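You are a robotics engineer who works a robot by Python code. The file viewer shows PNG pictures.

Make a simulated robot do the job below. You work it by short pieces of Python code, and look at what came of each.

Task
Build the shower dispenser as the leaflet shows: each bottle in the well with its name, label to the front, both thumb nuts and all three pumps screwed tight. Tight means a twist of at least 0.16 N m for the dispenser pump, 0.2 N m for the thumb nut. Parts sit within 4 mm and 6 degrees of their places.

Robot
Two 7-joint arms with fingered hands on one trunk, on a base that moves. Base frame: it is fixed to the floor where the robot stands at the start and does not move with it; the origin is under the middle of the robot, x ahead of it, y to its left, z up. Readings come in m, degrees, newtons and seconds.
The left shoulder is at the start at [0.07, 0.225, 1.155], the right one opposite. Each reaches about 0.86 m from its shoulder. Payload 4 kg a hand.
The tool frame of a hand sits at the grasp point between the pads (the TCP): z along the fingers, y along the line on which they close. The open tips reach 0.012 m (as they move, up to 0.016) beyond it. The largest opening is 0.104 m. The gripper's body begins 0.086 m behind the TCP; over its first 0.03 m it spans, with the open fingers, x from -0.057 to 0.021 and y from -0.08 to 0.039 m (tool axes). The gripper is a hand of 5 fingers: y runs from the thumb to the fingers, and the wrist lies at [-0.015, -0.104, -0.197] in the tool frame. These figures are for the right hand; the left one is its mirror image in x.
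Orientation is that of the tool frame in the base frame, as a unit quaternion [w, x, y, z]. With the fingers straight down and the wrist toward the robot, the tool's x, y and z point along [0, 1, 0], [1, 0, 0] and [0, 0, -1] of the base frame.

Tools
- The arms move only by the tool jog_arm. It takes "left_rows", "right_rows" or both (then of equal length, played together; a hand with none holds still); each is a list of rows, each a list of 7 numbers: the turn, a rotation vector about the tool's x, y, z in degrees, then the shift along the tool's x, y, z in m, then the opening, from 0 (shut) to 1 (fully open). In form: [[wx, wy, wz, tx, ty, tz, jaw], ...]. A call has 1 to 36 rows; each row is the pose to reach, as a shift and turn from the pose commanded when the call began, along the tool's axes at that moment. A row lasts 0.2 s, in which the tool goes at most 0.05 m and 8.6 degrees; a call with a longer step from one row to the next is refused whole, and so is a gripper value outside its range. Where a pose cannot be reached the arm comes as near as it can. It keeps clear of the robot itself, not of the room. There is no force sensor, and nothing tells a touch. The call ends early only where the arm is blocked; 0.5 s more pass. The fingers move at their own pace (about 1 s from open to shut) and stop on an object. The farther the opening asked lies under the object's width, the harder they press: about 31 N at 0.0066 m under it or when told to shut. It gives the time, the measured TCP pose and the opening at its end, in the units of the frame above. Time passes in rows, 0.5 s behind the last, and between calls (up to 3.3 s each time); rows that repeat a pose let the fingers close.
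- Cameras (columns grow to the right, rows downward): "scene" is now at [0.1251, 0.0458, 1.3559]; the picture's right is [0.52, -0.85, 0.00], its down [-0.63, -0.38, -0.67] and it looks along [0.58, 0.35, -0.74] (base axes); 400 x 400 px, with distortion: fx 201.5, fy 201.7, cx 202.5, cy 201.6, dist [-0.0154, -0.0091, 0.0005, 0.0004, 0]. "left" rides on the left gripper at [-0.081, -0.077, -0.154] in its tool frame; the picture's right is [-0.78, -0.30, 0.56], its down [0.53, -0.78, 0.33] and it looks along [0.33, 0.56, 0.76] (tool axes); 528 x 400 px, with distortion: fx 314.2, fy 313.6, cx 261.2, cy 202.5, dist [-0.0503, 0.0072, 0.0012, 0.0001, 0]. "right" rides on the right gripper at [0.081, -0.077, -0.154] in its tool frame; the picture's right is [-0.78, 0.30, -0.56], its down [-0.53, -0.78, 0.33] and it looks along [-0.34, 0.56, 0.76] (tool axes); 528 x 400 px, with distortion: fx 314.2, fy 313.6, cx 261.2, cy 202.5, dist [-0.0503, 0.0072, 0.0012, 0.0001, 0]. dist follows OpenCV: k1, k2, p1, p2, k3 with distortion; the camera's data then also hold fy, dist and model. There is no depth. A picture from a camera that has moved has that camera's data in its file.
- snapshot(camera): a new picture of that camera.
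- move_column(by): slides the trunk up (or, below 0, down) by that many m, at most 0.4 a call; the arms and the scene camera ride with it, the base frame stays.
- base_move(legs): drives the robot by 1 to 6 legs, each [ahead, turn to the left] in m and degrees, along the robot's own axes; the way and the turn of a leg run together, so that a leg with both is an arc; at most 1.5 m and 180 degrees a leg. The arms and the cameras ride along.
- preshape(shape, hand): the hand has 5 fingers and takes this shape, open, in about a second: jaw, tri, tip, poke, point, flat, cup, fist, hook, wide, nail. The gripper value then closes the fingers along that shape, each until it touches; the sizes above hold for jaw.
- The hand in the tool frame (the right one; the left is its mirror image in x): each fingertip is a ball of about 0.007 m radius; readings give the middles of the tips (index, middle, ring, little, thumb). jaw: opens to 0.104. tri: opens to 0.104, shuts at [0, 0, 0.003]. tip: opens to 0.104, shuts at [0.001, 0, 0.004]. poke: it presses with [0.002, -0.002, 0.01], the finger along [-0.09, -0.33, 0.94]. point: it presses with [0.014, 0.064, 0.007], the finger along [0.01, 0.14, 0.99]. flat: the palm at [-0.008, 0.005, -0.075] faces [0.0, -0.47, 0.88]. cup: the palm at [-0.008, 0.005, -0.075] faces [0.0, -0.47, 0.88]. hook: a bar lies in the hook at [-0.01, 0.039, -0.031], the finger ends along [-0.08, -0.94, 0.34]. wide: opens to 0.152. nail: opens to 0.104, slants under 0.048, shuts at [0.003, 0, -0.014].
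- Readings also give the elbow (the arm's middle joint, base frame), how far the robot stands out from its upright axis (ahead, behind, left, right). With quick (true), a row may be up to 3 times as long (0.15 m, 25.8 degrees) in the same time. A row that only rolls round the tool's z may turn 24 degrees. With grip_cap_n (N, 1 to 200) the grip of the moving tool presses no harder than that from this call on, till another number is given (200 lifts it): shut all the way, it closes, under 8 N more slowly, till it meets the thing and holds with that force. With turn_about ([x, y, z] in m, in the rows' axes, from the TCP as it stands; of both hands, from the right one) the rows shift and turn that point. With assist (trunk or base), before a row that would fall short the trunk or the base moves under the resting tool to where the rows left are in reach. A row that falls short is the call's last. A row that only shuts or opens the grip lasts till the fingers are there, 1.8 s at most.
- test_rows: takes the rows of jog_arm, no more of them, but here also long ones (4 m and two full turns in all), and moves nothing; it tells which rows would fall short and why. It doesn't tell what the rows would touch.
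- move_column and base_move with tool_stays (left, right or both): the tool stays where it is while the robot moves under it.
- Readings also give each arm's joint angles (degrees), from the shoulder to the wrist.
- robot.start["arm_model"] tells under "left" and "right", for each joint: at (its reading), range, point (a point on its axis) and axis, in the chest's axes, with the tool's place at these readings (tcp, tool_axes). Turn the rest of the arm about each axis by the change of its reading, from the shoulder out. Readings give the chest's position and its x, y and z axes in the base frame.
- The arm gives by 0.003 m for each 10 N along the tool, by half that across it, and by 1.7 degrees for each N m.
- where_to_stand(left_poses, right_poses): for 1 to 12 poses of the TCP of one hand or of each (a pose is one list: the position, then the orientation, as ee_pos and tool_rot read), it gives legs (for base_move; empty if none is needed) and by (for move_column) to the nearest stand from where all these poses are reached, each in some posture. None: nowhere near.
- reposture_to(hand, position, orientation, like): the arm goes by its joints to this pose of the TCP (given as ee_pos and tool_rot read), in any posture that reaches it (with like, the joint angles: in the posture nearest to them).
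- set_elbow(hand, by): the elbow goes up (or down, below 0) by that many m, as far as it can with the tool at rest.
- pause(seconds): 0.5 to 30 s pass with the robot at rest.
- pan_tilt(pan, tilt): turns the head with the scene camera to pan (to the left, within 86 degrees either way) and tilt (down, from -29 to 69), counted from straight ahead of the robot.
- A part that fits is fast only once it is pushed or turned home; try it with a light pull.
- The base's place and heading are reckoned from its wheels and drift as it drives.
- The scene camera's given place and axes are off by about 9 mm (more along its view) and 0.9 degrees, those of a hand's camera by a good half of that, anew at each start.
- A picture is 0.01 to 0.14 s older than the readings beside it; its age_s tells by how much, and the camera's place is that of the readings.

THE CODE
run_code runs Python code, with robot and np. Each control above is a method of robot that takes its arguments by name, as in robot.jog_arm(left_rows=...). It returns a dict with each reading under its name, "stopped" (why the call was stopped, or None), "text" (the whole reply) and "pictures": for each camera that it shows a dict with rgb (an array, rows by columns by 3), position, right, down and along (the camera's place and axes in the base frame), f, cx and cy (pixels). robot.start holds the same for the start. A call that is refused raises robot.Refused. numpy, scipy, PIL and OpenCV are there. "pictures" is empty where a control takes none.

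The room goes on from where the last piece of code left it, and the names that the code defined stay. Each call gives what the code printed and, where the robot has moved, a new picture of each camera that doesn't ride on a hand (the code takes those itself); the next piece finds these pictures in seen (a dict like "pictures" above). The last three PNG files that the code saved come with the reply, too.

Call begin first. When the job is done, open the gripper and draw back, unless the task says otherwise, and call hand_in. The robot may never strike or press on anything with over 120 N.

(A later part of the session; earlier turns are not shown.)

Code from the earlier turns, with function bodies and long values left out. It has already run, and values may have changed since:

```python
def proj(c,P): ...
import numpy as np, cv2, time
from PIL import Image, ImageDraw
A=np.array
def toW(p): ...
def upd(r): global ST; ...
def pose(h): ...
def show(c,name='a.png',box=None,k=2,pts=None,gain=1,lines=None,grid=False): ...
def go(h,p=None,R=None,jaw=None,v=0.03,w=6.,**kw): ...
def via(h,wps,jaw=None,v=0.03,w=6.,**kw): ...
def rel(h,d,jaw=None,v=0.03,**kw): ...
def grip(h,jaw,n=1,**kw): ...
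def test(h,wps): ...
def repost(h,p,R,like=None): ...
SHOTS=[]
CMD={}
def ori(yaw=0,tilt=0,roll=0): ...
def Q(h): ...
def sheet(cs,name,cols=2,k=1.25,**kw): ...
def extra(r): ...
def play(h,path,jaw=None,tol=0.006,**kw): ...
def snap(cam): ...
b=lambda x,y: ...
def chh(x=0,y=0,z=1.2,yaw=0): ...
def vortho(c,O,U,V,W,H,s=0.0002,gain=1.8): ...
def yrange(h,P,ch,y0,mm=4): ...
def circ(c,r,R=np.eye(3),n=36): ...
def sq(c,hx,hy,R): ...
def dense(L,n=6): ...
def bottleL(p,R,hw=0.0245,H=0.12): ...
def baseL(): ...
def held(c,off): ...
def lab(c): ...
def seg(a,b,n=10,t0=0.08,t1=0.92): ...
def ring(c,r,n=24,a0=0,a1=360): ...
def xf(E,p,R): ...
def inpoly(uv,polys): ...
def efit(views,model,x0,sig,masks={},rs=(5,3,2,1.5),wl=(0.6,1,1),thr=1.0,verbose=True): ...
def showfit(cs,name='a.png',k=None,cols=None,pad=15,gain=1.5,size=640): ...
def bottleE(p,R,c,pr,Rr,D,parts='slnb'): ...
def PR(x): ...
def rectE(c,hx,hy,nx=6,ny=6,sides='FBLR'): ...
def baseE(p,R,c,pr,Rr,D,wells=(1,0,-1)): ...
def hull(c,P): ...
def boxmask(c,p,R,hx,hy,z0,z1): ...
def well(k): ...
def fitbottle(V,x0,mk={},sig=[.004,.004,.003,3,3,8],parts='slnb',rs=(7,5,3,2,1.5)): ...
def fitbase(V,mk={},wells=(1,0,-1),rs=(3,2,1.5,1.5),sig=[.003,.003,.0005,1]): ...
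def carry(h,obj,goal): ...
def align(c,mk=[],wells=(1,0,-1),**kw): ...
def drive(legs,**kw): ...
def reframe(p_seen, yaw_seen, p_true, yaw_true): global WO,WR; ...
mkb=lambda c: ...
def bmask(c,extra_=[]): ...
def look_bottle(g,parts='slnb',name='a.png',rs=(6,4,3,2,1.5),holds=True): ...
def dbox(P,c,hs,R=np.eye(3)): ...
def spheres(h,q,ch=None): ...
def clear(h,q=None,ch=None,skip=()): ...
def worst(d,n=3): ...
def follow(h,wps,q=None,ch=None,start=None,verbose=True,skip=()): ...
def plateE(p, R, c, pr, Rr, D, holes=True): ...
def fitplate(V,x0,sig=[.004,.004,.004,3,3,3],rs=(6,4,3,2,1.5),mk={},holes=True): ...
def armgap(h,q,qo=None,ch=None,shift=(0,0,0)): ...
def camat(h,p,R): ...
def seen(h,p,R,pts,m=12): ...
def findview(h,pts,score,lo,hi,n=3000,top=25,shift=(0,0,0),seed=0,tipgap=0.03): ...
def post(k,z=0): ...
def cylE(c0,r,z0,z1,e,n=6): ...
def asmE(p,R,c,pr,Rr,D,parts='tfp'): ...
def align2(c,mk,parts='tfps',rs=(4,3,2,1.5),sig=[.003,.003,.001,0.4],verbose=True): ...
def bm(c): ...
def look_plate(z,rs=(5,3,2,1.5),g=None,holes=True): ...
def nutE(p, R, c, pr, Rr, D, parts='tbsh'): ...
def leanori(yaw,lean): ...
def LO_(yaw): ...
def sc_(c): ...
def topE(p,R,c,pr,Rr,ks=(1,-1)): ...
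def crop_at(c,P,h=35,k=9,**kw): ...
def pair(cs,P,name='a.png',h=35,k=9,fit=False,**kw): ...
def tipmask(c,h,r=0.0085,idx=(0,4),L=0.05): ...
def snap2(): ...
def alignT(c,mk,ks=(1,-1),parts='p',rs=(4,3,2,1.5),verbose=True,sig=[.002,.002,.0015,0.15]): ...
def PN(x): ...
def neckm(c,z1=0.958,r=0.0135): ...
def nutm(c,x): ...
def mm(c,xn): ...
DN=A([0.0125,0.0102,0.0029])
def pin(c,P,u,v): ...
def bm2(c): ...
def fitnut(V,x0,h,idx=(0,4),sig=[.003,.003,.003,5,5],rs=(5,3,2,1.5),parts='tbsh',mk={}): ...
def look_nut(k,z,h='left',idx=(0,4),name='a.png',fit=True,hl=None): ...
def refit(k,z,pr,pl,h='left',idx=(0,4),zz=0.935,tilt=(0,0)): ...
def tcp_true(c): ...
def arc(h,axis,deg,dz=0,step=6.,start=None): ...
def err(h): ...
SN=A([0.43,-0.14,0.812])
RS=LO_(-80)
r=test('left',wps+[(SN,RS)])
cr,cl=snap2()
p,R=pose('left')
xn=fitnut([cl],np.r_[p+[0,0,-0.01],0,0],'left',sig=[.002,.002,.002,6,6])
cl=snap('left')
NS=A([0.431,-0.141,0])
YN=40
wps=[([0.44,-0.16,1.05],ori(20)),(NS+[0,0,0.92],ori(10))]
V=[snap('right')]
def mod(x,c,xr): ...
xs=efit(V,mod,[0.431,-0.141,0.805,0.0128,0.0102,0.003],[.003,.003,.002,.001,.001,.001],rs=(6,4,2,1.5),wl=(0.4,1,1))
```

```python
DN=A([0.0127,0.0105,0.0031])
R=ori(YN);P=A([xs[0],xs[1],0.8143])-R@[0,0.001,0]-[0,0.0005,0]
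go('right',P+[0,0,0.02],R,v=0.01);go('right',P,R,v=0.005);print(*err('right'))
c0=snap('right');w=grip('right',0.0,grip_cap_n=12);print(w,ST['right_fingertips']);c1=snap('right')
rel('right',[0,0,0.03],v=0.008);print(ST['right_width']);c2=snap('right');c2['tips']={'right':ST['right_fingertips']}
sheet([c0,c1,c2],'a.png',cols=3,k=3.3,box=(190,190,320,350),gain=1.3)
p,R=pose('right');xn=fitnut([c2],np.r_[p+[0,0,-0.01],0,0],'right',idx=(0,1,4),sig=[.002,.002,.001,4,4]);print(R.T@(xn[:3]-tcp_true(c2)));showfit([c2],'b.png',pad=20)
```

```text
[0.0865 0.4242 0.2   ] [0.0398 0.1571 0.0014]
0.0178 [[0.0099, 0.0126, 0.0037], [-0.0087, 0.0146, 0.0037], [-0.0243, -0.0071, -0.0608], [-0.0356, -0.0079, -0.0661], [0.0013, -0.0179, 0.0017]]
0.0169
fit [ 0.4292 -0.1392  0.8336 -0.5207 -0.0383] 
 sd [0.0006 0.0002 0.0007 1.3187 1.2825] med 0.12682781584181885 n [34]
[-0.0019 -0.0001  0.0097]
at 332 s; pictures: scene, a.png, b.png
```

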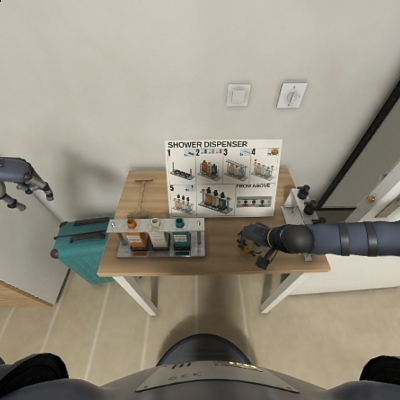

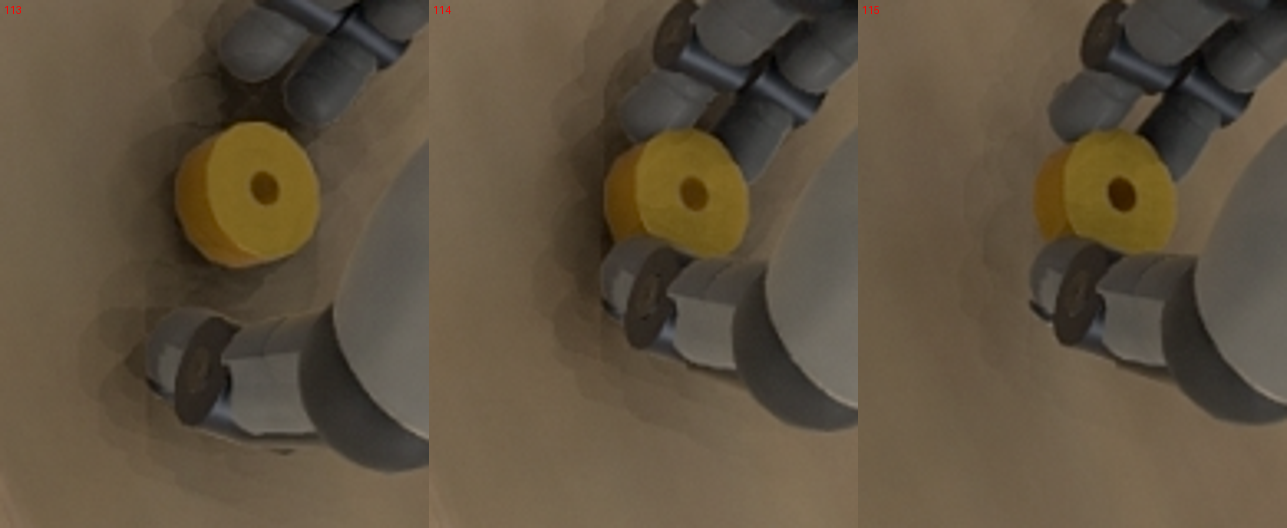

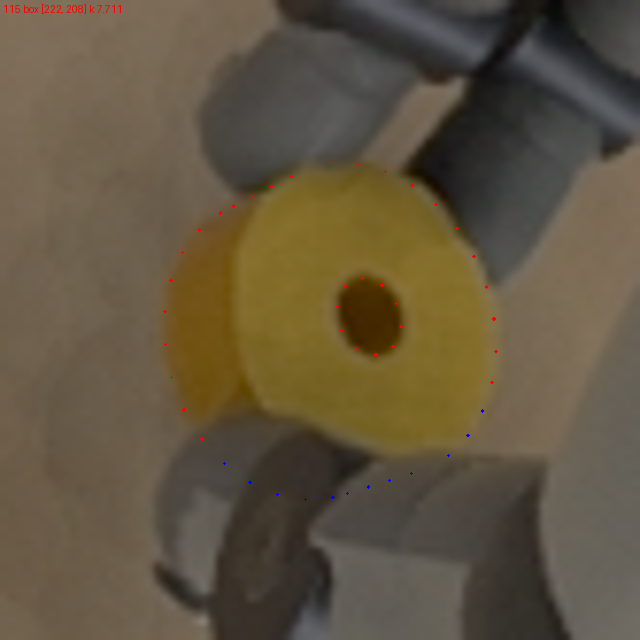

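```python
NOFF=A([-0.0019,-0.0001,0.0097]);YN=55
def tcp_for(P,R,off): return A(P)-R@off
wps=[(CMD['right'][0]*[1,1,0]+[0,0,1.0],ori(45)),(tcp_for(post(-1,0.99),ori(YN),NOFF),ori(YN)),(tcp_for(post(-1,0.968),ori(YN),NOFF),ori(YN))]
follow('right',wps,skip=('disp',));via('right',wps,v=0.02);print(Q('right'),ST['right_width'])
pts=[post(-1,0.92),post(-1,0.985),post(-1,0.935)+[-0.03,-0.02,0],post(-1,0.935)+[0.02,0.02,0]]
def sc_(c):
    d=c-post(-1,0.95);az=np.degrees(np.arctan2(d[1],d[0]))%360;el=np.degrees(np.arcsin(d[2]/np.linalg.norm(d)))
    return np.linalg.norm(d)+0.003*abs(az-120)+0.004*abs(el-15)
out=findview('left',pts,sc_,[0.30,0.05,0.86,-110,0,-30],[0.50,0.3,1.04,-30,45,30],n=10000,top=60,seed=2,shift=(0,0,-0.02))
```

```text
[  90   60 -103  128 -118   47 -147] err 0.0 m 16 el [ 0.24 -0.5   1.26] [('palm-rack', 0.101), ('palm-pumps', 0.103), ('wrist-pumps', 0.115)]
   [  91   28 -103  111 -116   47 -141] err 0.0 m 18 el [ 0.36 -0.37  1.26] [('upper-door', 0.136), ('palm-strut', 0.143), ('fore-door', 0.148)]
   [  89   28 -105  110 -119   45 -140] err 0.0 m 32 el [ 0.36 -0.36  1.25] [('palm-strut', 0.135), ('upper-door', 0.145), ('palm-leaf', 0.147)]
[  94.5   26.  -110.6  109.5 -118.2   40.6 -136.5] 0.0177
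0.345 [  0.468   0.158   1.022 -88.423  23.96   27.411] [0.324 0.256 1.078] [ 25  62 -34 118 102 -38 -68] 0.061 palm/palm ('palm-disp', 0.073)
0.359 [   0.423    0.132    1.033 -104.825   30.094   23.449] [0.321 0.275 1.086] [ 24  56 -29 114 119 -57 -83] 0.065 palm/palm ('palm-disp', 0.08)
0.365 [  0.417   0.154   0.971 -32.312  42.304   2.764] [0.244 0.157 1.029] [  3  67 -47 134 136  29 -89] 0.079 palm/palm ('palm-disp', 0.04)
0.365 [  0.395   0.141   0.983 -85.463  40.674  20.773] [0.256 0.255 1.019] [  -1   63  -25  121  135  -30 -101] 0.084 palm/palm ('palm-disp', 0.036)
at 336 s; pictures: scene
```

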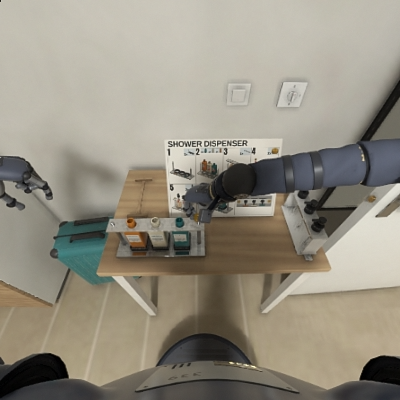

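```python
pl_,Rl_=A([0.372,0.135,0.945]),ori(-52,38,8);print(visible('left',pl_,Rl_,pts),camat('left',pl_,Rl_)['position'])
wps=[([0.36,0.30,1.04],ori(-55,20,0)),([0.35,0.17,0.97],Rl_),(pl_,Rl_)]
q,e,m=follow('left',wps);print(armgap('left',q));r=test('left',wps)
assert 'every row' in r['text']
for w in wps: go('left',*w);print(Q('left'),worst(clear('left'),2),armgap('left',Q('left')))
cr,cl=snap2();sheet([cr,cl],'b.png');print(pair([cr,cl],post(-1,0.952),'a.png',h=41,k=8,gain=1.2))
```

```text
True [0.2063 0.1808 1.0073]
   [ 53 105 -73 128 144 -29 -73] err 0.0 m 16 el [0.01 0.55 1.3 ] [('palm-disp', 0.131), ('wrist-disp', 0.173), ('cam-disp', 0.252)]
   [ 125  107 -146  143  120    6  -80] err 0.219 m 1 el [-0.01  0.54  1.19] [('palm-disp', 0.095), ('wrist-disp', 0.14), ('fore-disp', 0.208)]
   [  69   73 -123  133  110   32  -61] err 0.219 m 8 el [0.16 0.54 1.21] [('palm-disp', 0.053), ('wrist-disp', 0.096), ('palm-table', 0.152)]
(0.09186834803719812, 'palm/palm')
left hand would fall short: row 2, 3 (row 2: joint 3, 5 at its end (1 is at the shoulder); short by 0.048 m and 7.0 degrees; another posture of the arm reaches the last pose; with assist the robot looks for a place from which the rows are in reach)
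left fingertips at the last pose, as now bent (base frame): [[0.54, 0.207, 0.959], [0.483, 0.192, 0.979], [0.471, 0.204, 0.985], [0.463, 0.212, 0.991], [0.493, 0.194, 0.922]]
Traceback (most recent call last):
  File "code97", line 5, in <module>
    assert 'every row' in r['text']
           ^^^^^^^^^^^^^^^^^^^^^^^^
AssertionError
at 336 s; pictures: scene
```

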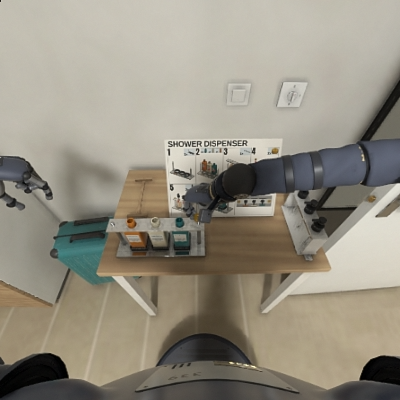

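```python
for pl_,Rl_ in[(A([0.385,0.135,0.975]),ori(-80,38,18)),(A([0.40,0.15,1.0]),ori(-85,28,22))]:
    print(visible('left',pl_,Rl_,pts),camat('left',pl_,Rl_)['position'])
    wps=[([0.45,0.30,1.05],ori(-80,0,5)),([0.40,0.20,1.02],ori(-82,20,15)),(pl_,Rl_)]
    q,e,m=follow('left',wps);print(armgap('left',q));r=test('left',wps)
```

```text
False [0.2409 0.2374 1.0216]
   [ 40  67 -30 107 103 -79 -52] err 0.0 m 36 el [0.16 0.53 1.17] [('palm-disp', 0.129), ('wrist-disp', 0.172), ('cam-disp', 0.225)]
   [ 10  75 -21 126 109 -42 -62] err 0.0 m 18 el [0.09 0.54 1.17] [('palm-disp', 0.091), ('wrist-disp', 0.128), ('fore-disp', 0.18)]
   [ -9  56 -15 125 111 -32 -80] err 0.0 m 17 el [0.05 0.5  1.07] [('palm-disp', 0.039), ('wrist-disp', 0.079), ('fore-disp', 0.112)]
(0.07655142956245949, 'palm/palm')
every row is in reach
left fingertips at the last pose, as now bent (base frame): [[0.546, 0.207, 0.989], [0.487, 0.212, 1.008], [0.48, 0.227, 1.017], [0.475, 0.236, 1.024], [0.498, 0.217, 0.952]]
False [0.259  0.2497 1.0599]
   [ 40  67 -30 107 103 -79 -52] err 0.0 m 36 el [0.16 0.53 1.17] [('palm-disp', 0.129), ('wrist-disp', 0.172), ('cam-disp', 0.225)]
   [ 10  75 -21 126 109 -42 -62] err 0.0 m 18 el [0.09 0.54 1.17] [('palm-disp', 0.091), ('wrist-disp', 0.128), ('fore-disp', 0.18)]
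   [  4  65 -22 128 103 -33 -68] err 0.0 m 16 el [0.08 0.52 1.12] [('palm-disp', 0.066), ('wrist-disp', 0.102), ('fore-disp', 0.14)]
(0.07396094201743306, 'palm/palm')
every row is in reach
left fingertips at the last pose, as now bent (base frame): [[0.539, 0.224, 1.009], [0.485, 0.229, 1.038], [0.48, 0.243, 1.049], [0.476, 0.252, 1.058], [0.487, 0.239, 0.982]]
at 336 s; pictures: scene
```

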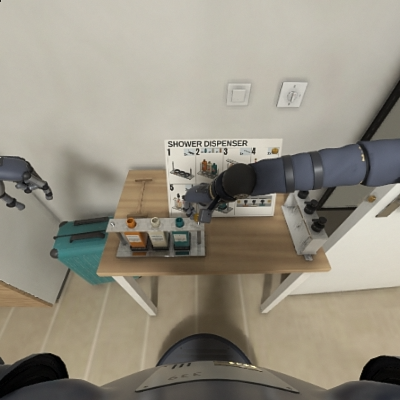

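```python
for yaw in(-78,-74,-70,-66,-62):
    pl_,Rl_=A([0.385,0.14,0.975]),ori(yaw,38,16)
    if visible('left',pl_,Rl_,pts,8):break
print(yaw,camat('left',pl_,Rl_)['position'])
wps=[([0.45,0.30,1.05],ori(-80,0,5)),([0.41,0.20,1.02],ori(-80,20,15)),(pl_,Rl_)]
r=test('left',wps);assert 'every row' in r['text']
for w in wps: go('left',*w);print(Q('left'),worst(clear('left'),2),armgap('left',Q('left')))
cr,cl=snap2();sheet([cr,cl],'b.png');print(pair([cr,cl],post(-1,0.952),'a.png',h=41,k=8,gain=1.2))
```

```text
-66 [0.2231 0.2086 1.025 ]
every row is in reach
left fingertips at the last pose, as now bent (base frame): [[0.542, 0.215, 0.989], [0.483, 0.208, 1.009], [0.473, 0.22, 1.016], [0.466, 0.229, 1.023], [0.493, 0.213, 0.952]]
[ 39.6  68.  -30.  107.5 102.6 -78.9 -52.4] [('palm-disp', 0.129), ('wrist-disp', 0.173)] (0.1710443580161661, 'palm/palm')
[ 12.8  74.  -23.4 125.5 106.2 -40.6 -58.7] [('palm-disp', 0.091), ('wrist-disp', 0.127)] (0.10496694302273471, 'palm/palm')
[ -4.9  69.9 -31.5 131.9  88.4  -3.3 -51.9] [('palm-disp', 0.051), ('wrist-disp', 0.095)] (0.08509150359118764, 'palm/palm')
[(209, 220), (248, 162)]
at 340 s; pictures: scene, b.png, a.png
```

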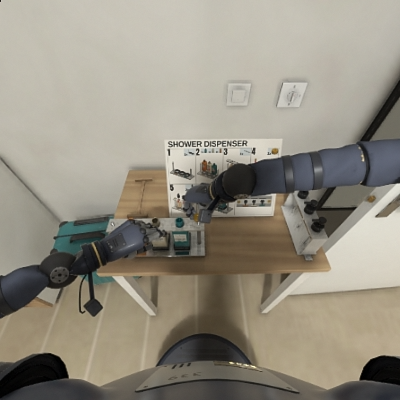

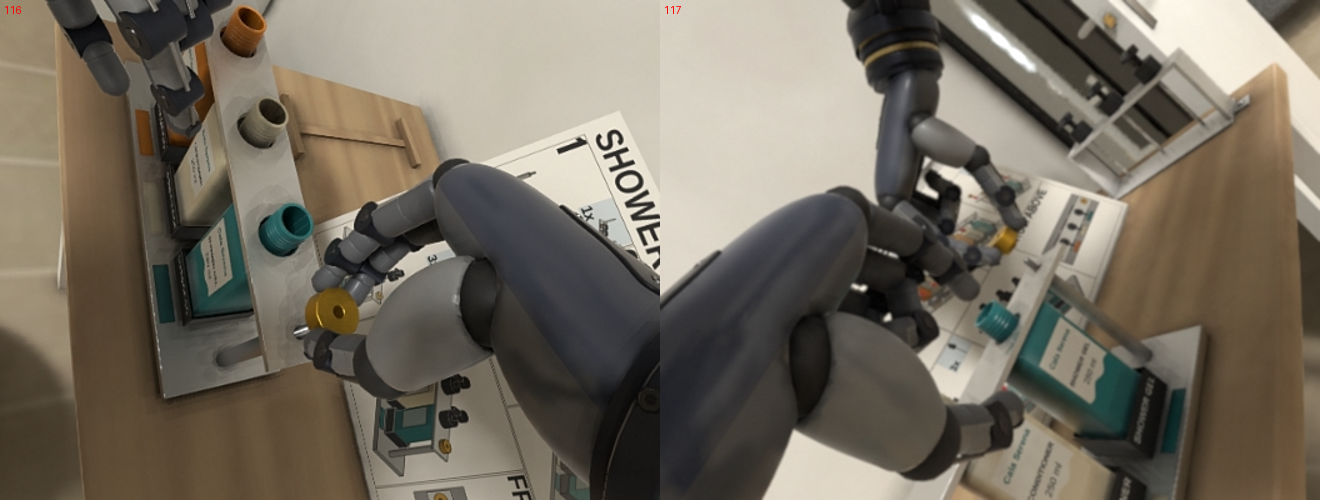

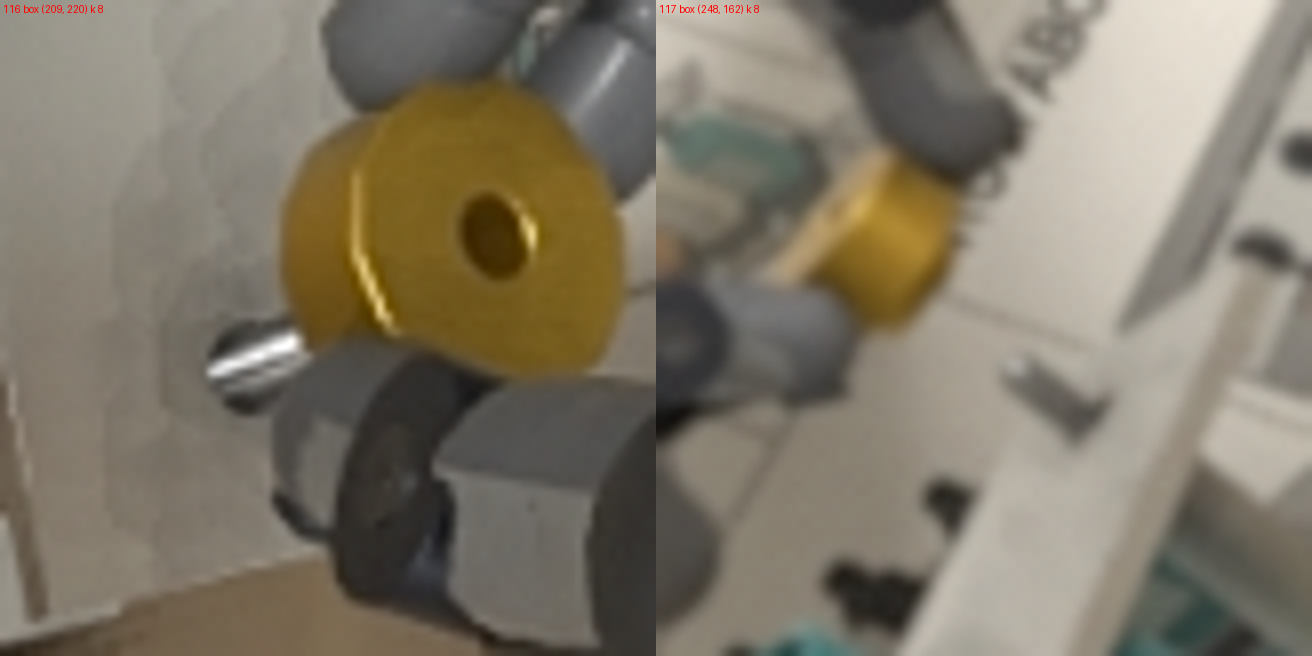

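```python
xn=refit(-1,0.968,(244,366,(209,220)),(434,420,(248,162)),h='right',idx=(0,1,4));print(pose('right')[1].T@(xn[:3]-tcp_true(SHOTS[-2])))
```

```text
[-0.4686 -0.1216 -0.3   ] [-0.699  -0.6995 -0.5082]
fit [ 0.4648  0.0282  0.9653 -1.8771 -2.4797] 
 sd [0.0002 0.0001 0.0002 0.961  0.9322] med 0.3075659428315347 n [33, 35]
nut-post mm [ -0.5978   2.4524 965.3272] tilt [-1.8771 -2.4797]
[-0.0032  0.0002  0.0103]
at 340 s; pictures: a.png
```

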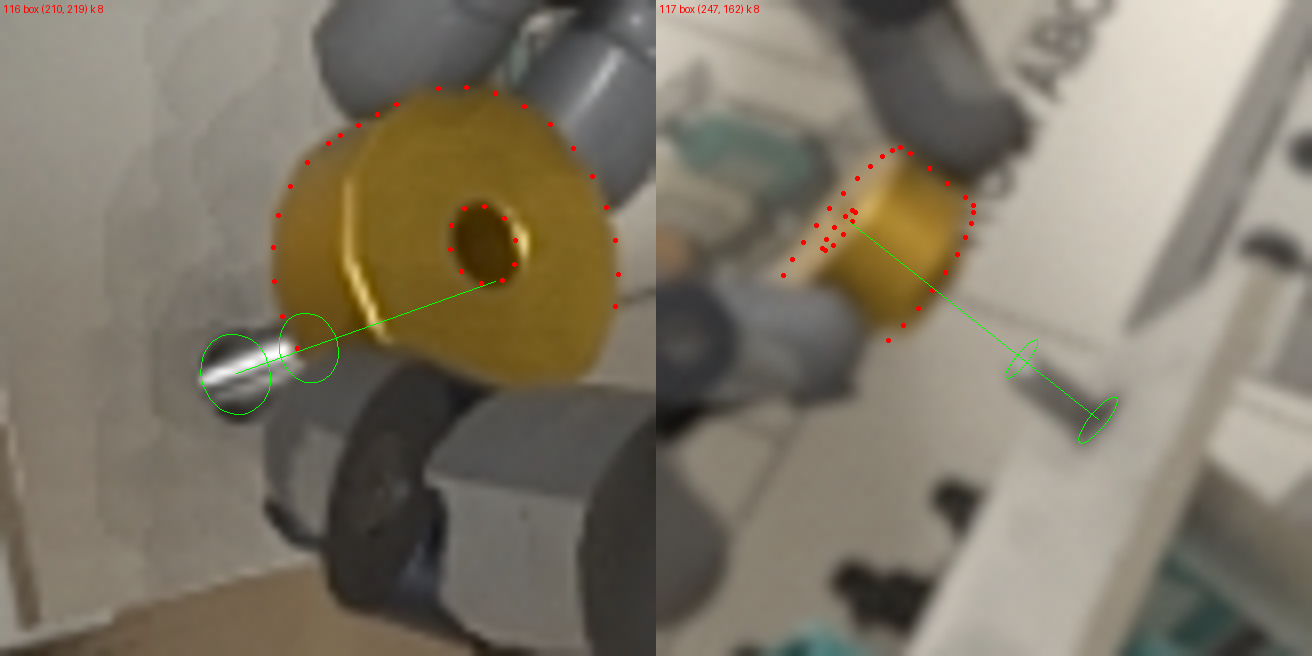

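```python
go('right',*carry('right',PN(np.r_[xn[:3],xn[3:]*0.6]),(post(-1,0.9565),np.eye(3))),v=0.004)
print(*err('right'));cr,cl=snap2();print(pair([cr,cl],post(-1,0.952),'a.png',h=41,k=8,gain=1.2))
```

```text
[-0.4375  1.9257 -1.2645] [-0.0622 -0.0625 -0.0598]
[(214, 212), (249, 161)]
at 341 s; pictures: scene, a.png
```

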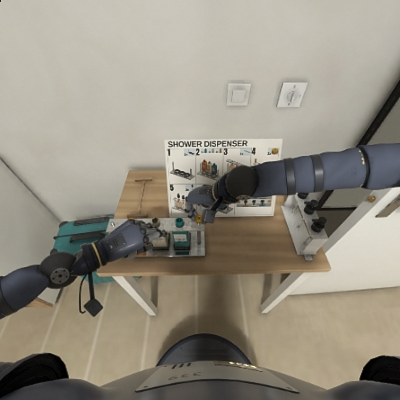

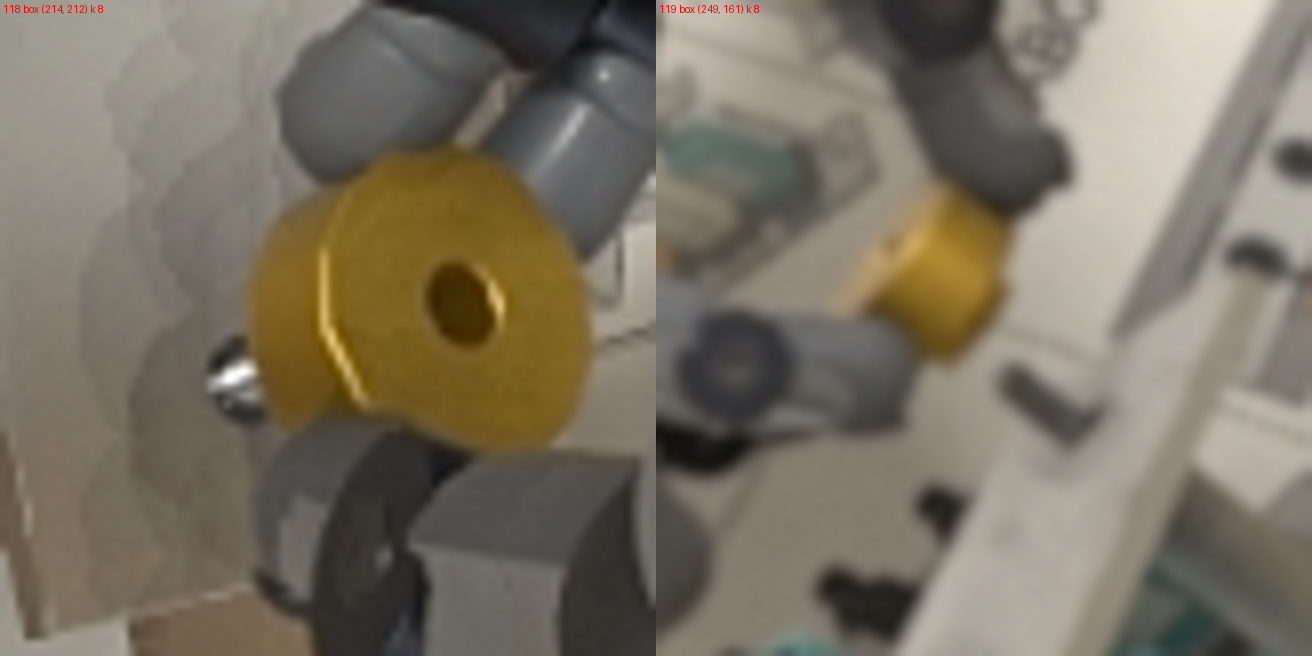

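```python
xn=refit(-1,0.957,(243,380,(214,212)),(1083-656,425,(249,161)),h='right',idx=(0,1,4));print(pose('right')[1].T@(xn[:3]-tcp_true(SHOTS[-2])))
```

```text
[-0.8716 -0.0432 -0.5409] [-1.2672 -1.2201 -1.0142]
fit [ 0.4665  0.0246  0.9561 -0.1892 -0.142 ] 
 sd [0.0002 0.0001 0.0001 0.9546 0.9173] med 0.23911512548764527 n [34, 35]
nut-post mm [  1.1156  -1.1737 956.0919] tilt [-0.1892 -0.142 ]
[-0.004   0.0004  0.0107]
at 341 s; pictures: a.png
```

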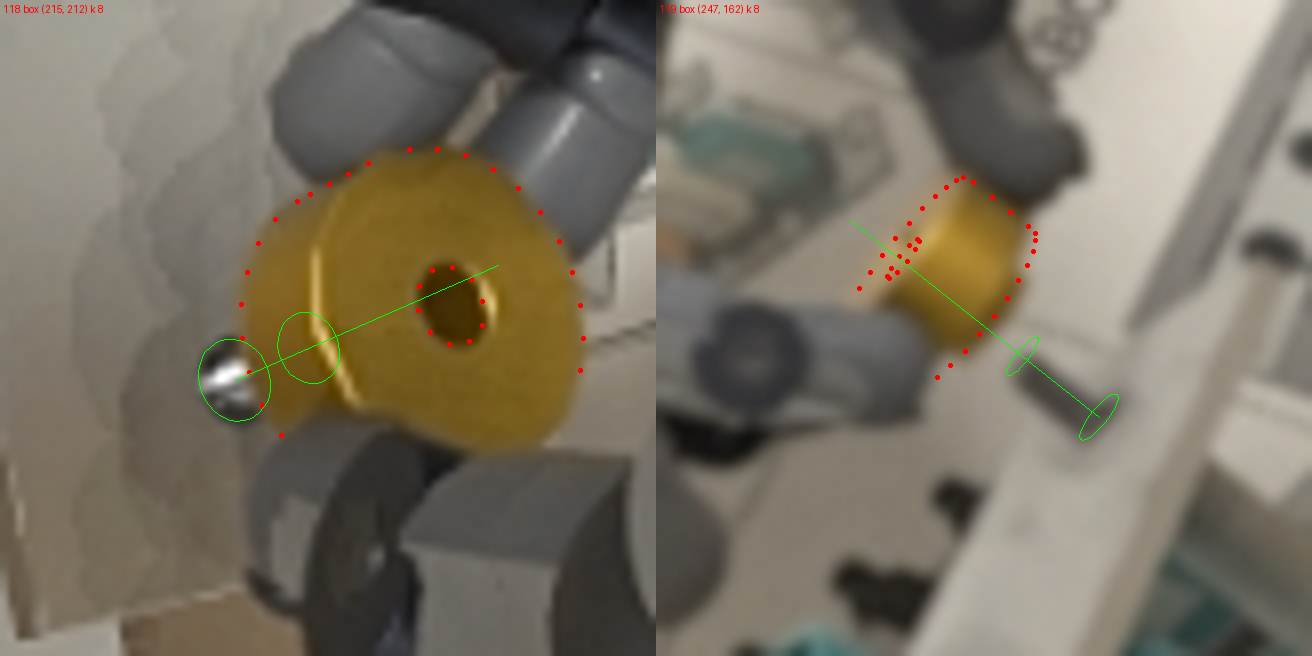

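```python
rel('right',[-0.0008,0.0014,-0.0025],v=0.002)
print(*err('right'));cr,cl=snap2();print(pair([cr,cl],post(-1,0.952),'a.png',h=41,k=8,gain=1.2))
```

```text
[-0.5419  1.9961  0.8355] [ 0.0114 -0.1529  0.0811]
[(218, 216), (249, 161)]
at 342 s; pictures: scene, a.png
```

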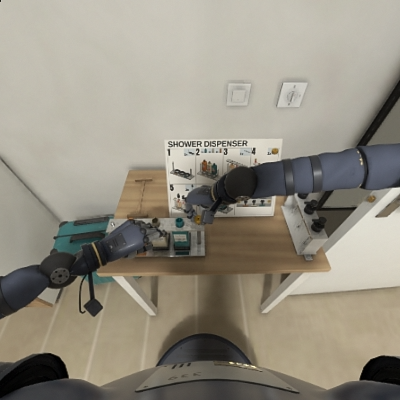

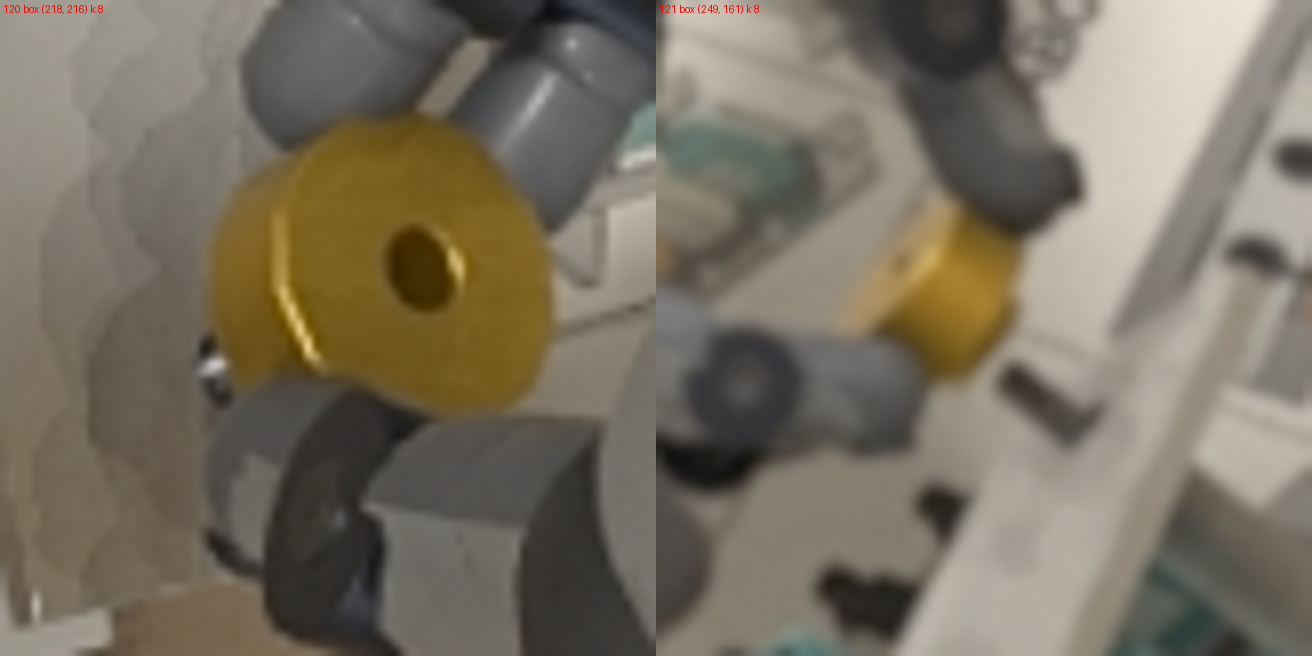

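```python
xn=refit(-1,0.954,(234,367,(218,216)),(1081-656,427,(249,161)),h='right',idx=(0,1,4));print(pose('right')[1].T@(xn[:3]-tcp_true(SHOTS[-2])))
```

```text
[-0.3327 -0.7239 -0.303 ] [-1.5212 -1.5839 -0.987 ]
fit [ 0.4651  0.0268  0.9546 -1.9605 -2.0308] 
 sd [0.0002 0.0001 0.0001 0.8951 0.8896] med 0.2235758338603167 n [34, 36]
nut-post mm [ -0.2713   1.008  954.5735] tilt [-1.9605 -2.0308]
[-0.0037  0.0003  0.0109]
at 342 s; pictures: a.png
```

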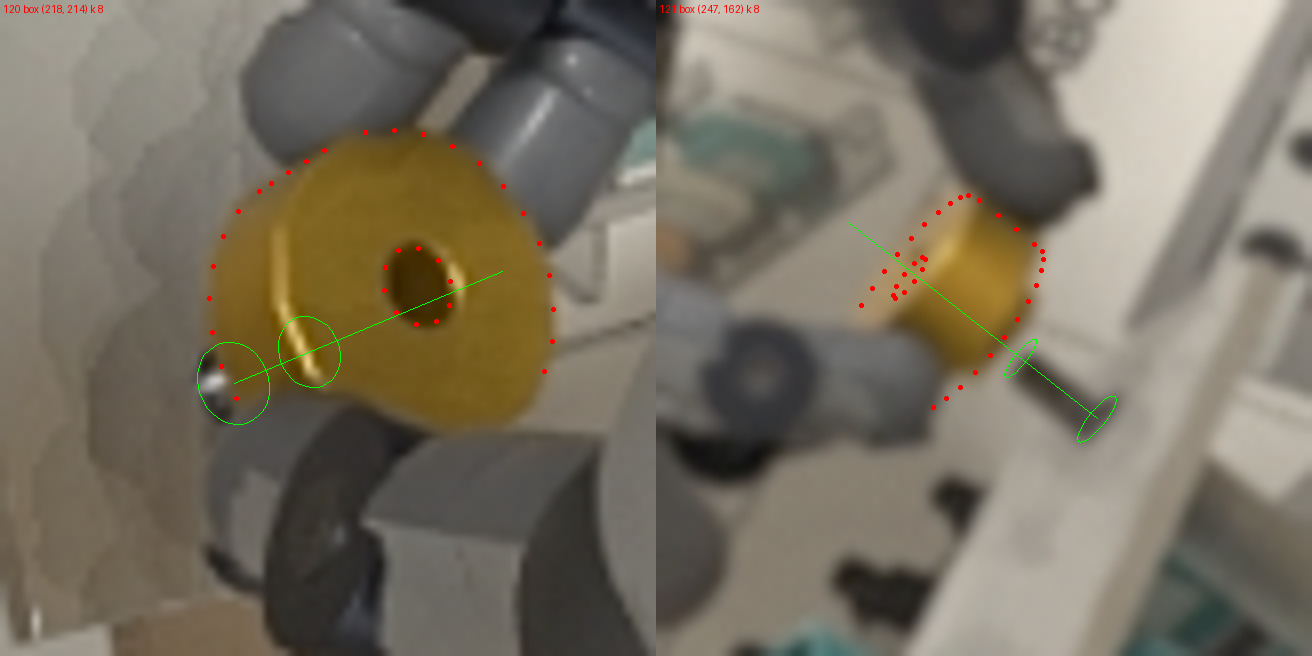

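```python
rel('right',[0.0001,-0.0006,-0.0005],v=0.002);rel('right',[0,0,-0.004],v=0.001)
print(*err('right'),ST['right_fingertips'][:2],ST['right_fingertips'][4]);cr,cl=snap2();print(pair([cr,cl],post(-1,0.952),'a.png',h=41,k=8,gain=1.2))
```

```text
[-0.3282  2.0749 -0.5645] [-0.1117  0.188   0.0861] [[0.0085, 0.0133, 0.0042], [-0.0087, 0.0146, 0.0037]] [-0.001, -0.0183, 0.0027]
[(221, 213), (249, 161)]
at 343 s; pictures: scene, a.png
```

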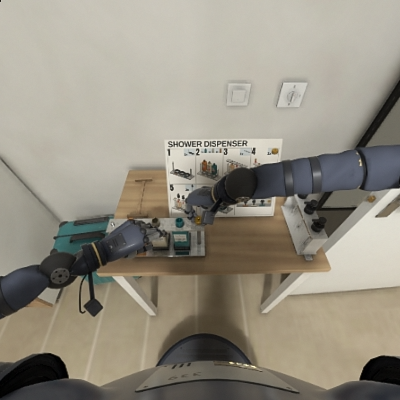

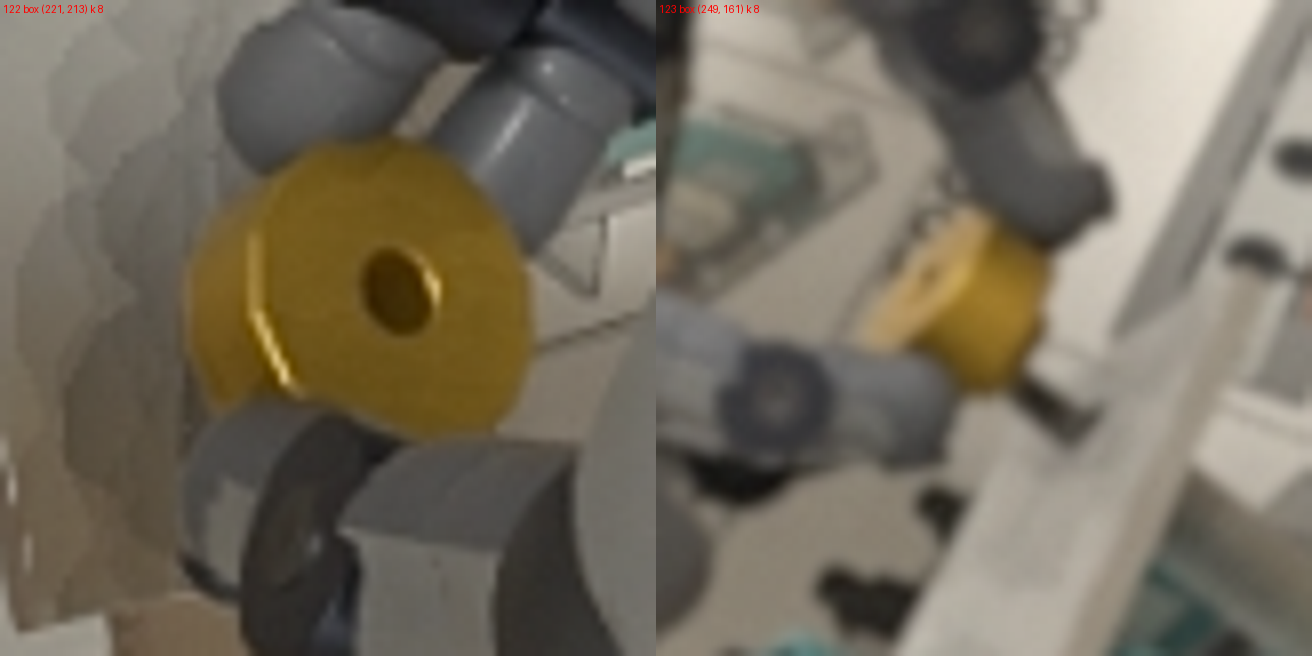

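```python
LBOX=(249,161,331,243);RBOX=(221,213,303,295)
def duo(name='a.png',cs=None):
    cr,cl=snap2() if cs is None else cs
    o=Image.new('RGB',(1312,656));o.paste(show(cr,None,RBOX,8,gain=1.2),(0,0));o.paste(show(cl,None,LBOX,8,gain=1.2),(656,0));o.save(name);return cr,cl
def yellow(c,box):
    L=lab(c)[box[1]:box[3],box[0]:box[2]];m=np.clip((L[...,2]-22)/10,0,1)*(L[...,1]<14);y,x=np.mgrid[box[1]:box[3],box[0]:box[2]];return A([(m*x).sum()/m.sum(),(m*y).sum()/m.sum(),m.sum()])
print(yellow(SHOTS[121],LBOX),yellow(SHOTS[123],LBOX),yellow(SHOTS[122],RBOX))
rel('right',[0,0,-0.002],v=0.001);print(*err('right'));cr,cl=duo();print(yellow(cl,LBOX),yellow(cr,RBOX))
```

```text
[285.0559 196.9012 230.6672] [287.9412 198.3659 247.2811] [ 266.3804  249.0861 1006.7039]
[-0.4406  1.8154  1.0355] [-0.0407  0.098   0.0843]
[287.9854 198.2112 250.8082] [266.5745 248.7819 952.6721]
at 344 s; pictures: scene, a.png
```

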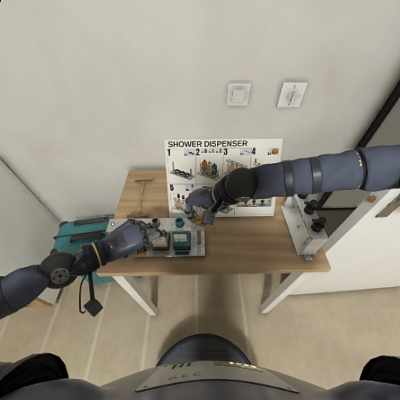

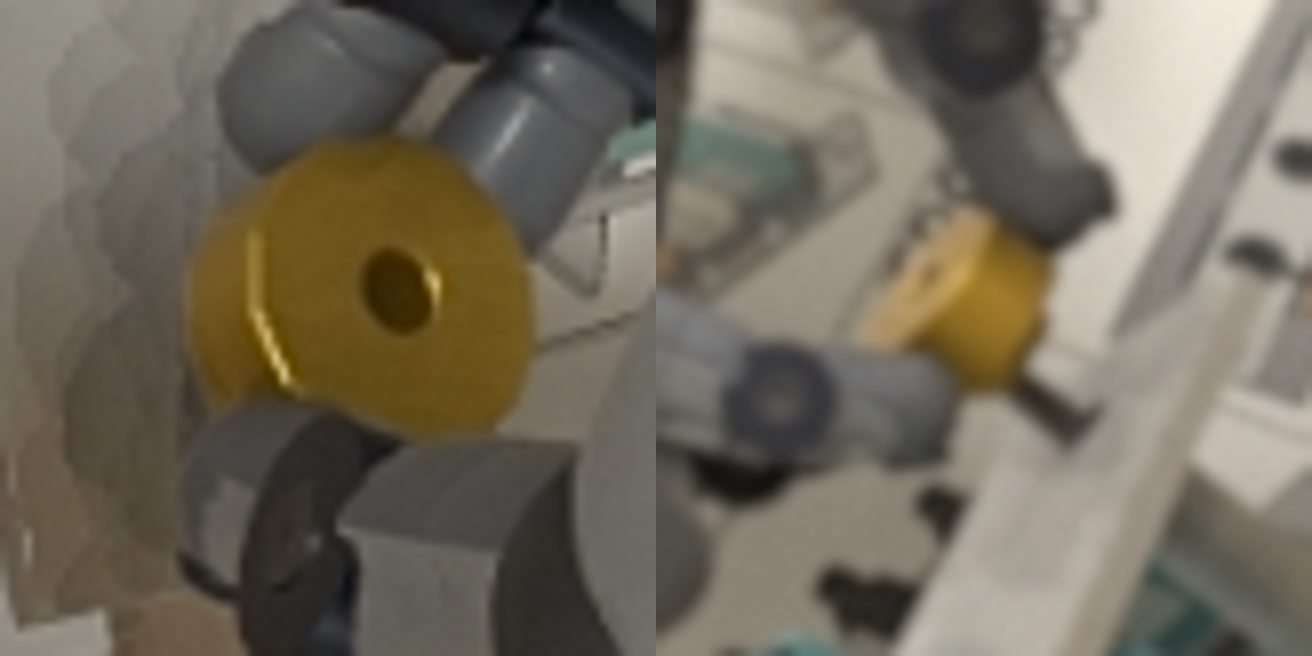

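```python
NOFF=A([-0.0035,0.0003,0.0107]);AX=CMD['right'][0]+CMD['right'][1]@NOFF
path=arc('right',AX,-180,0)
q=Q('right');st=CMD['right']
for w in path[4::5]:
    q,e,m=follow('right',[w],q,None,st,skip=('disp',));st=w;print('    ',armgap('right',q))
r=test('right',path)
```

```text
[  85   24 -104  113 -138   64 -101] err 0.0 m 26 el [ 0.37 -0.34  1.23] [('palm-strut', 0.128), ('palm-leaf', 0.136), ('upper-door', 0.148)]
     (0.05378054644137392, 'cam/palm')
   [  87   14 -106  110 -135   84  -70] err 0.0 m 25 el [ 0.38 -0.28  1.24] [('palm-strut', 0.136), ('palm-leaf', 0.143), ('upper-door', 0.167)]
     (0.03193817014832841, 'cam/palm')
   [  93    2 -112  100 -118   94  -42] err 0.0 m 21 el [ 0.39 -0.22  1.27] [('palm-strut', 0.144), ('palm-leaf', 0.15), ('palm-table', 0.198)]
     (0.03520406182748374, 'cam/palm')
   [  96   -6 -115   86  -99   98  -23] err 0.0 m 17 el [ 0.38 -0.17  1.28] [('palm-strut', 0.152), ('palm-leaf', 0.157), ('cam-strut', 0.175)]
     (0.041951974049703356, 'wrist/palm')
   [  94  -11 -116   71  -82  103   -6] err 0.0 m 12 el [ 0.38 -0.15  1.28] [('cam-strut', 0.143), ('cam-leaf', 0.149), ('palm-strut', 0.168)]
     (0.04256728049106484, 'palm/palm')
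   [  91  -11 -114   58  -70  107   12] err 0.0 m 8 el [ 0.38 -0.14  1.26] [('cam-strut', 0.129), ('cam-leaf', 0.13), ('palm-strut', 0.154)]
     (0.05350523373003657, 'palm/palm')
every row is in reach
right fingertips at the last pose, as now bent (base frame): [[0.669, 0.244, 0.956], [0.655, 0.233, 0.956], [0.63, 0.239, 1.024], [0.619, 0.233, 1.028], [0.645, 0.265, 0.957]]
at 344 s; pictures: scene
```

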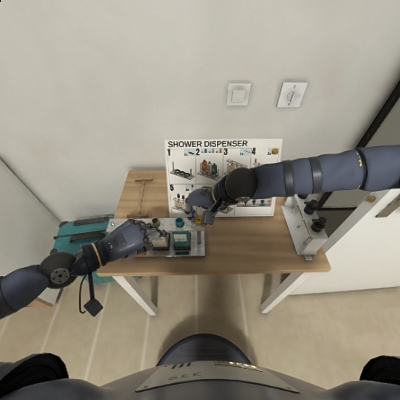

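```python
rel('left',[-0.015,0,-0.025]);print(worst(clear('left'),2))
cs=[snap2()]
for i in range(3):
    play('right',arc('right',AX,-30,-0.0001,step=5));print(*err('right'),ST['right_width']);cs.append(snap2())
def strip(cs,P,name='a.png',hr=41,hl=27):
    n=len(cs);w=1320//max(n,4);o=Image.new('RGB',(w*n,2*w))
    for i,(cr,cl) in enumerate(cs):
        o.paste(show(cr,None,RBOX,w/(RBOX[2]-RBOX[0]),gain=1.2),(w*i,0))
        u,v=proj(cs[0][1],P)[0];o.paste(show(cl,None,(int(u)-hl,int(v)-hl,int(u)+hl,int(v)+hl),w/(2*hl),gain=1.2),(w*i,w))
    o.save(name)
strip(cs,post(-1,0.95))
```

```text
[('palm-disp', 0.054), ('wrist-disp', 0.095)]
[-1.374   2.5551  1.2355] [ 0.2083 -0.2744  0.2493] 0.0169
[0.0761 2.3424 1.2355] [-0.0693 -0.0913  0.234 ] 0.0162
[ 0.0979  1.1262 -0.3645] [-0.2551 -0.1725 -0.0364] 0.0155
at 349 s; pictures: scene, a.png
```

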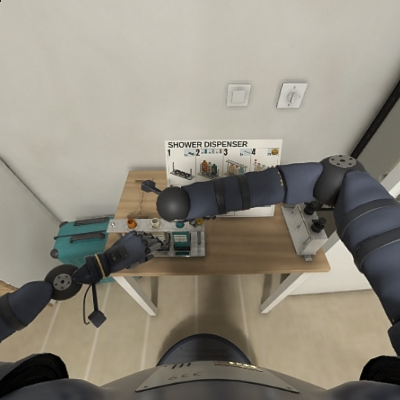

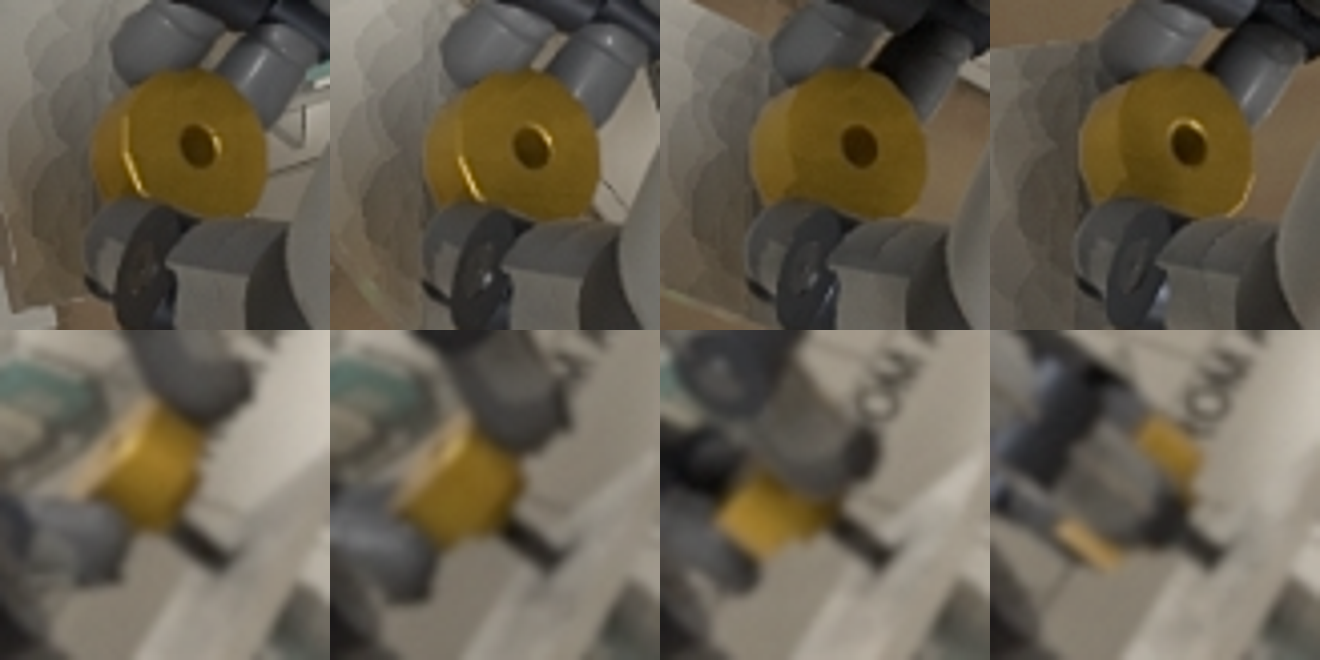

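```python
cs=[cs[-1]]
for i in range(3):
    play('right',arc('right',AX,-30,-0.0003,step=5));print(*err('right'),ST['right_width'],Q('right'));cs.append(snap2())
strip(cs,post(-1,0.95))
```

```text
[-0.6155  0.8395 -1.2645] [-0.1278  0.1234  0.0704] 0.0169 [  82.8   -2.5 -100.4   85.6 -114.3  112.3  -27.1]
[-0.0261  0.352   0.8355] [-0.0873  0.0867  0.1817] 0.0171 [  83.7   -7.4 -100.8   70.6  -98.5  115.3   -6.5]
[-1.3292  1.9089 -0.8645] [-0.2596  0.1004 -0.0643] 0.0176 [  82.9   -9.7 -100.4   56.7  -84.4  115.2   13.7]
at 354 s; pictures: scene, a.png
```

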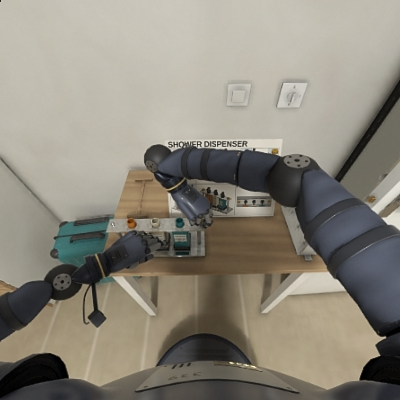

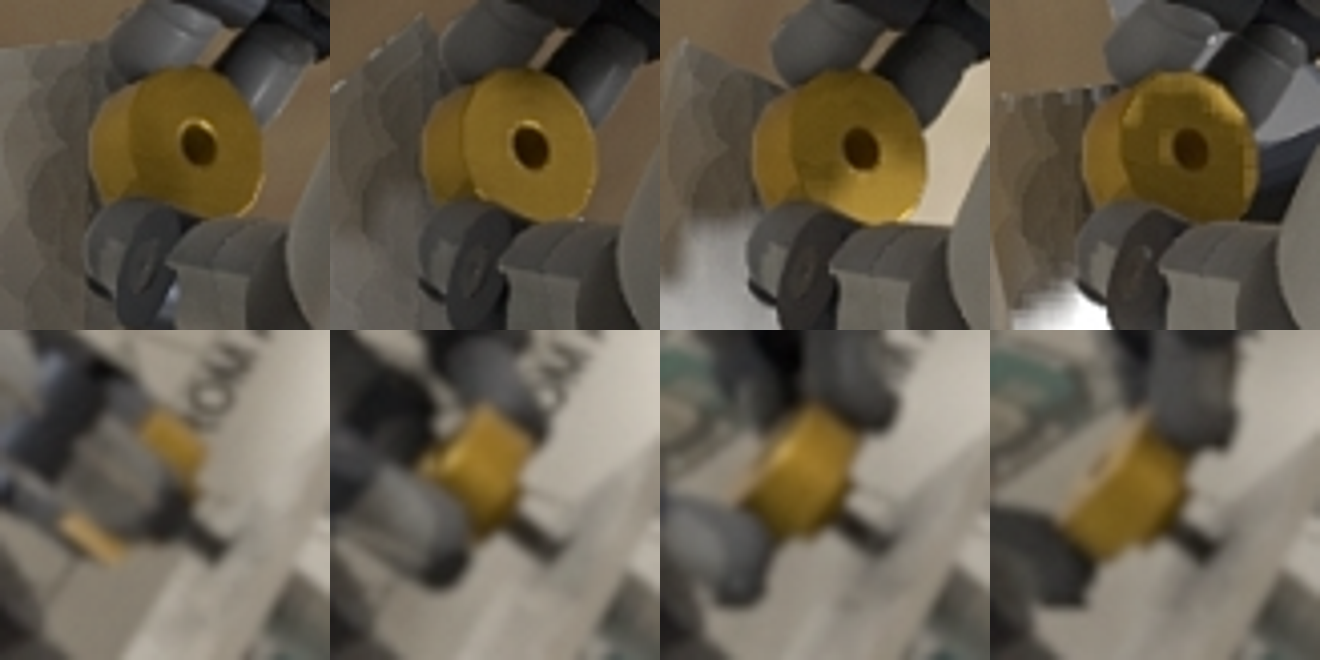

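```python
cs=[cs[-1]];LB2=(240,130,340,230)
u,v=proj(cs[0][1],post(-1,0.955))[0];LB2=(int(u)-25,int(v)-25,int(u)+25,int(v)+25)
print(yellow(cs[0][1],LB2))
for dz in(0.0015,0.0015):
    rel('right',[0,0,dz],v=0.001);cs.append(snap2());print(*err('right'),yellow(cs[-1][1],LB2))
strip(cs,post(-1,0.95))
```

```text
[260.1287 193.8433 192.5138]
[-0.9746  2.3719 -1.0645] [-0.1735  0.1733  0.1886] [259.8446 192.9794 200.9701]
[-0.8468  1.7771 -0.5645] [-0.1735  0.1733  0.1886] [258.5598 191.8574 198.7796]
at 356 s; pictures: scene, a.png
```

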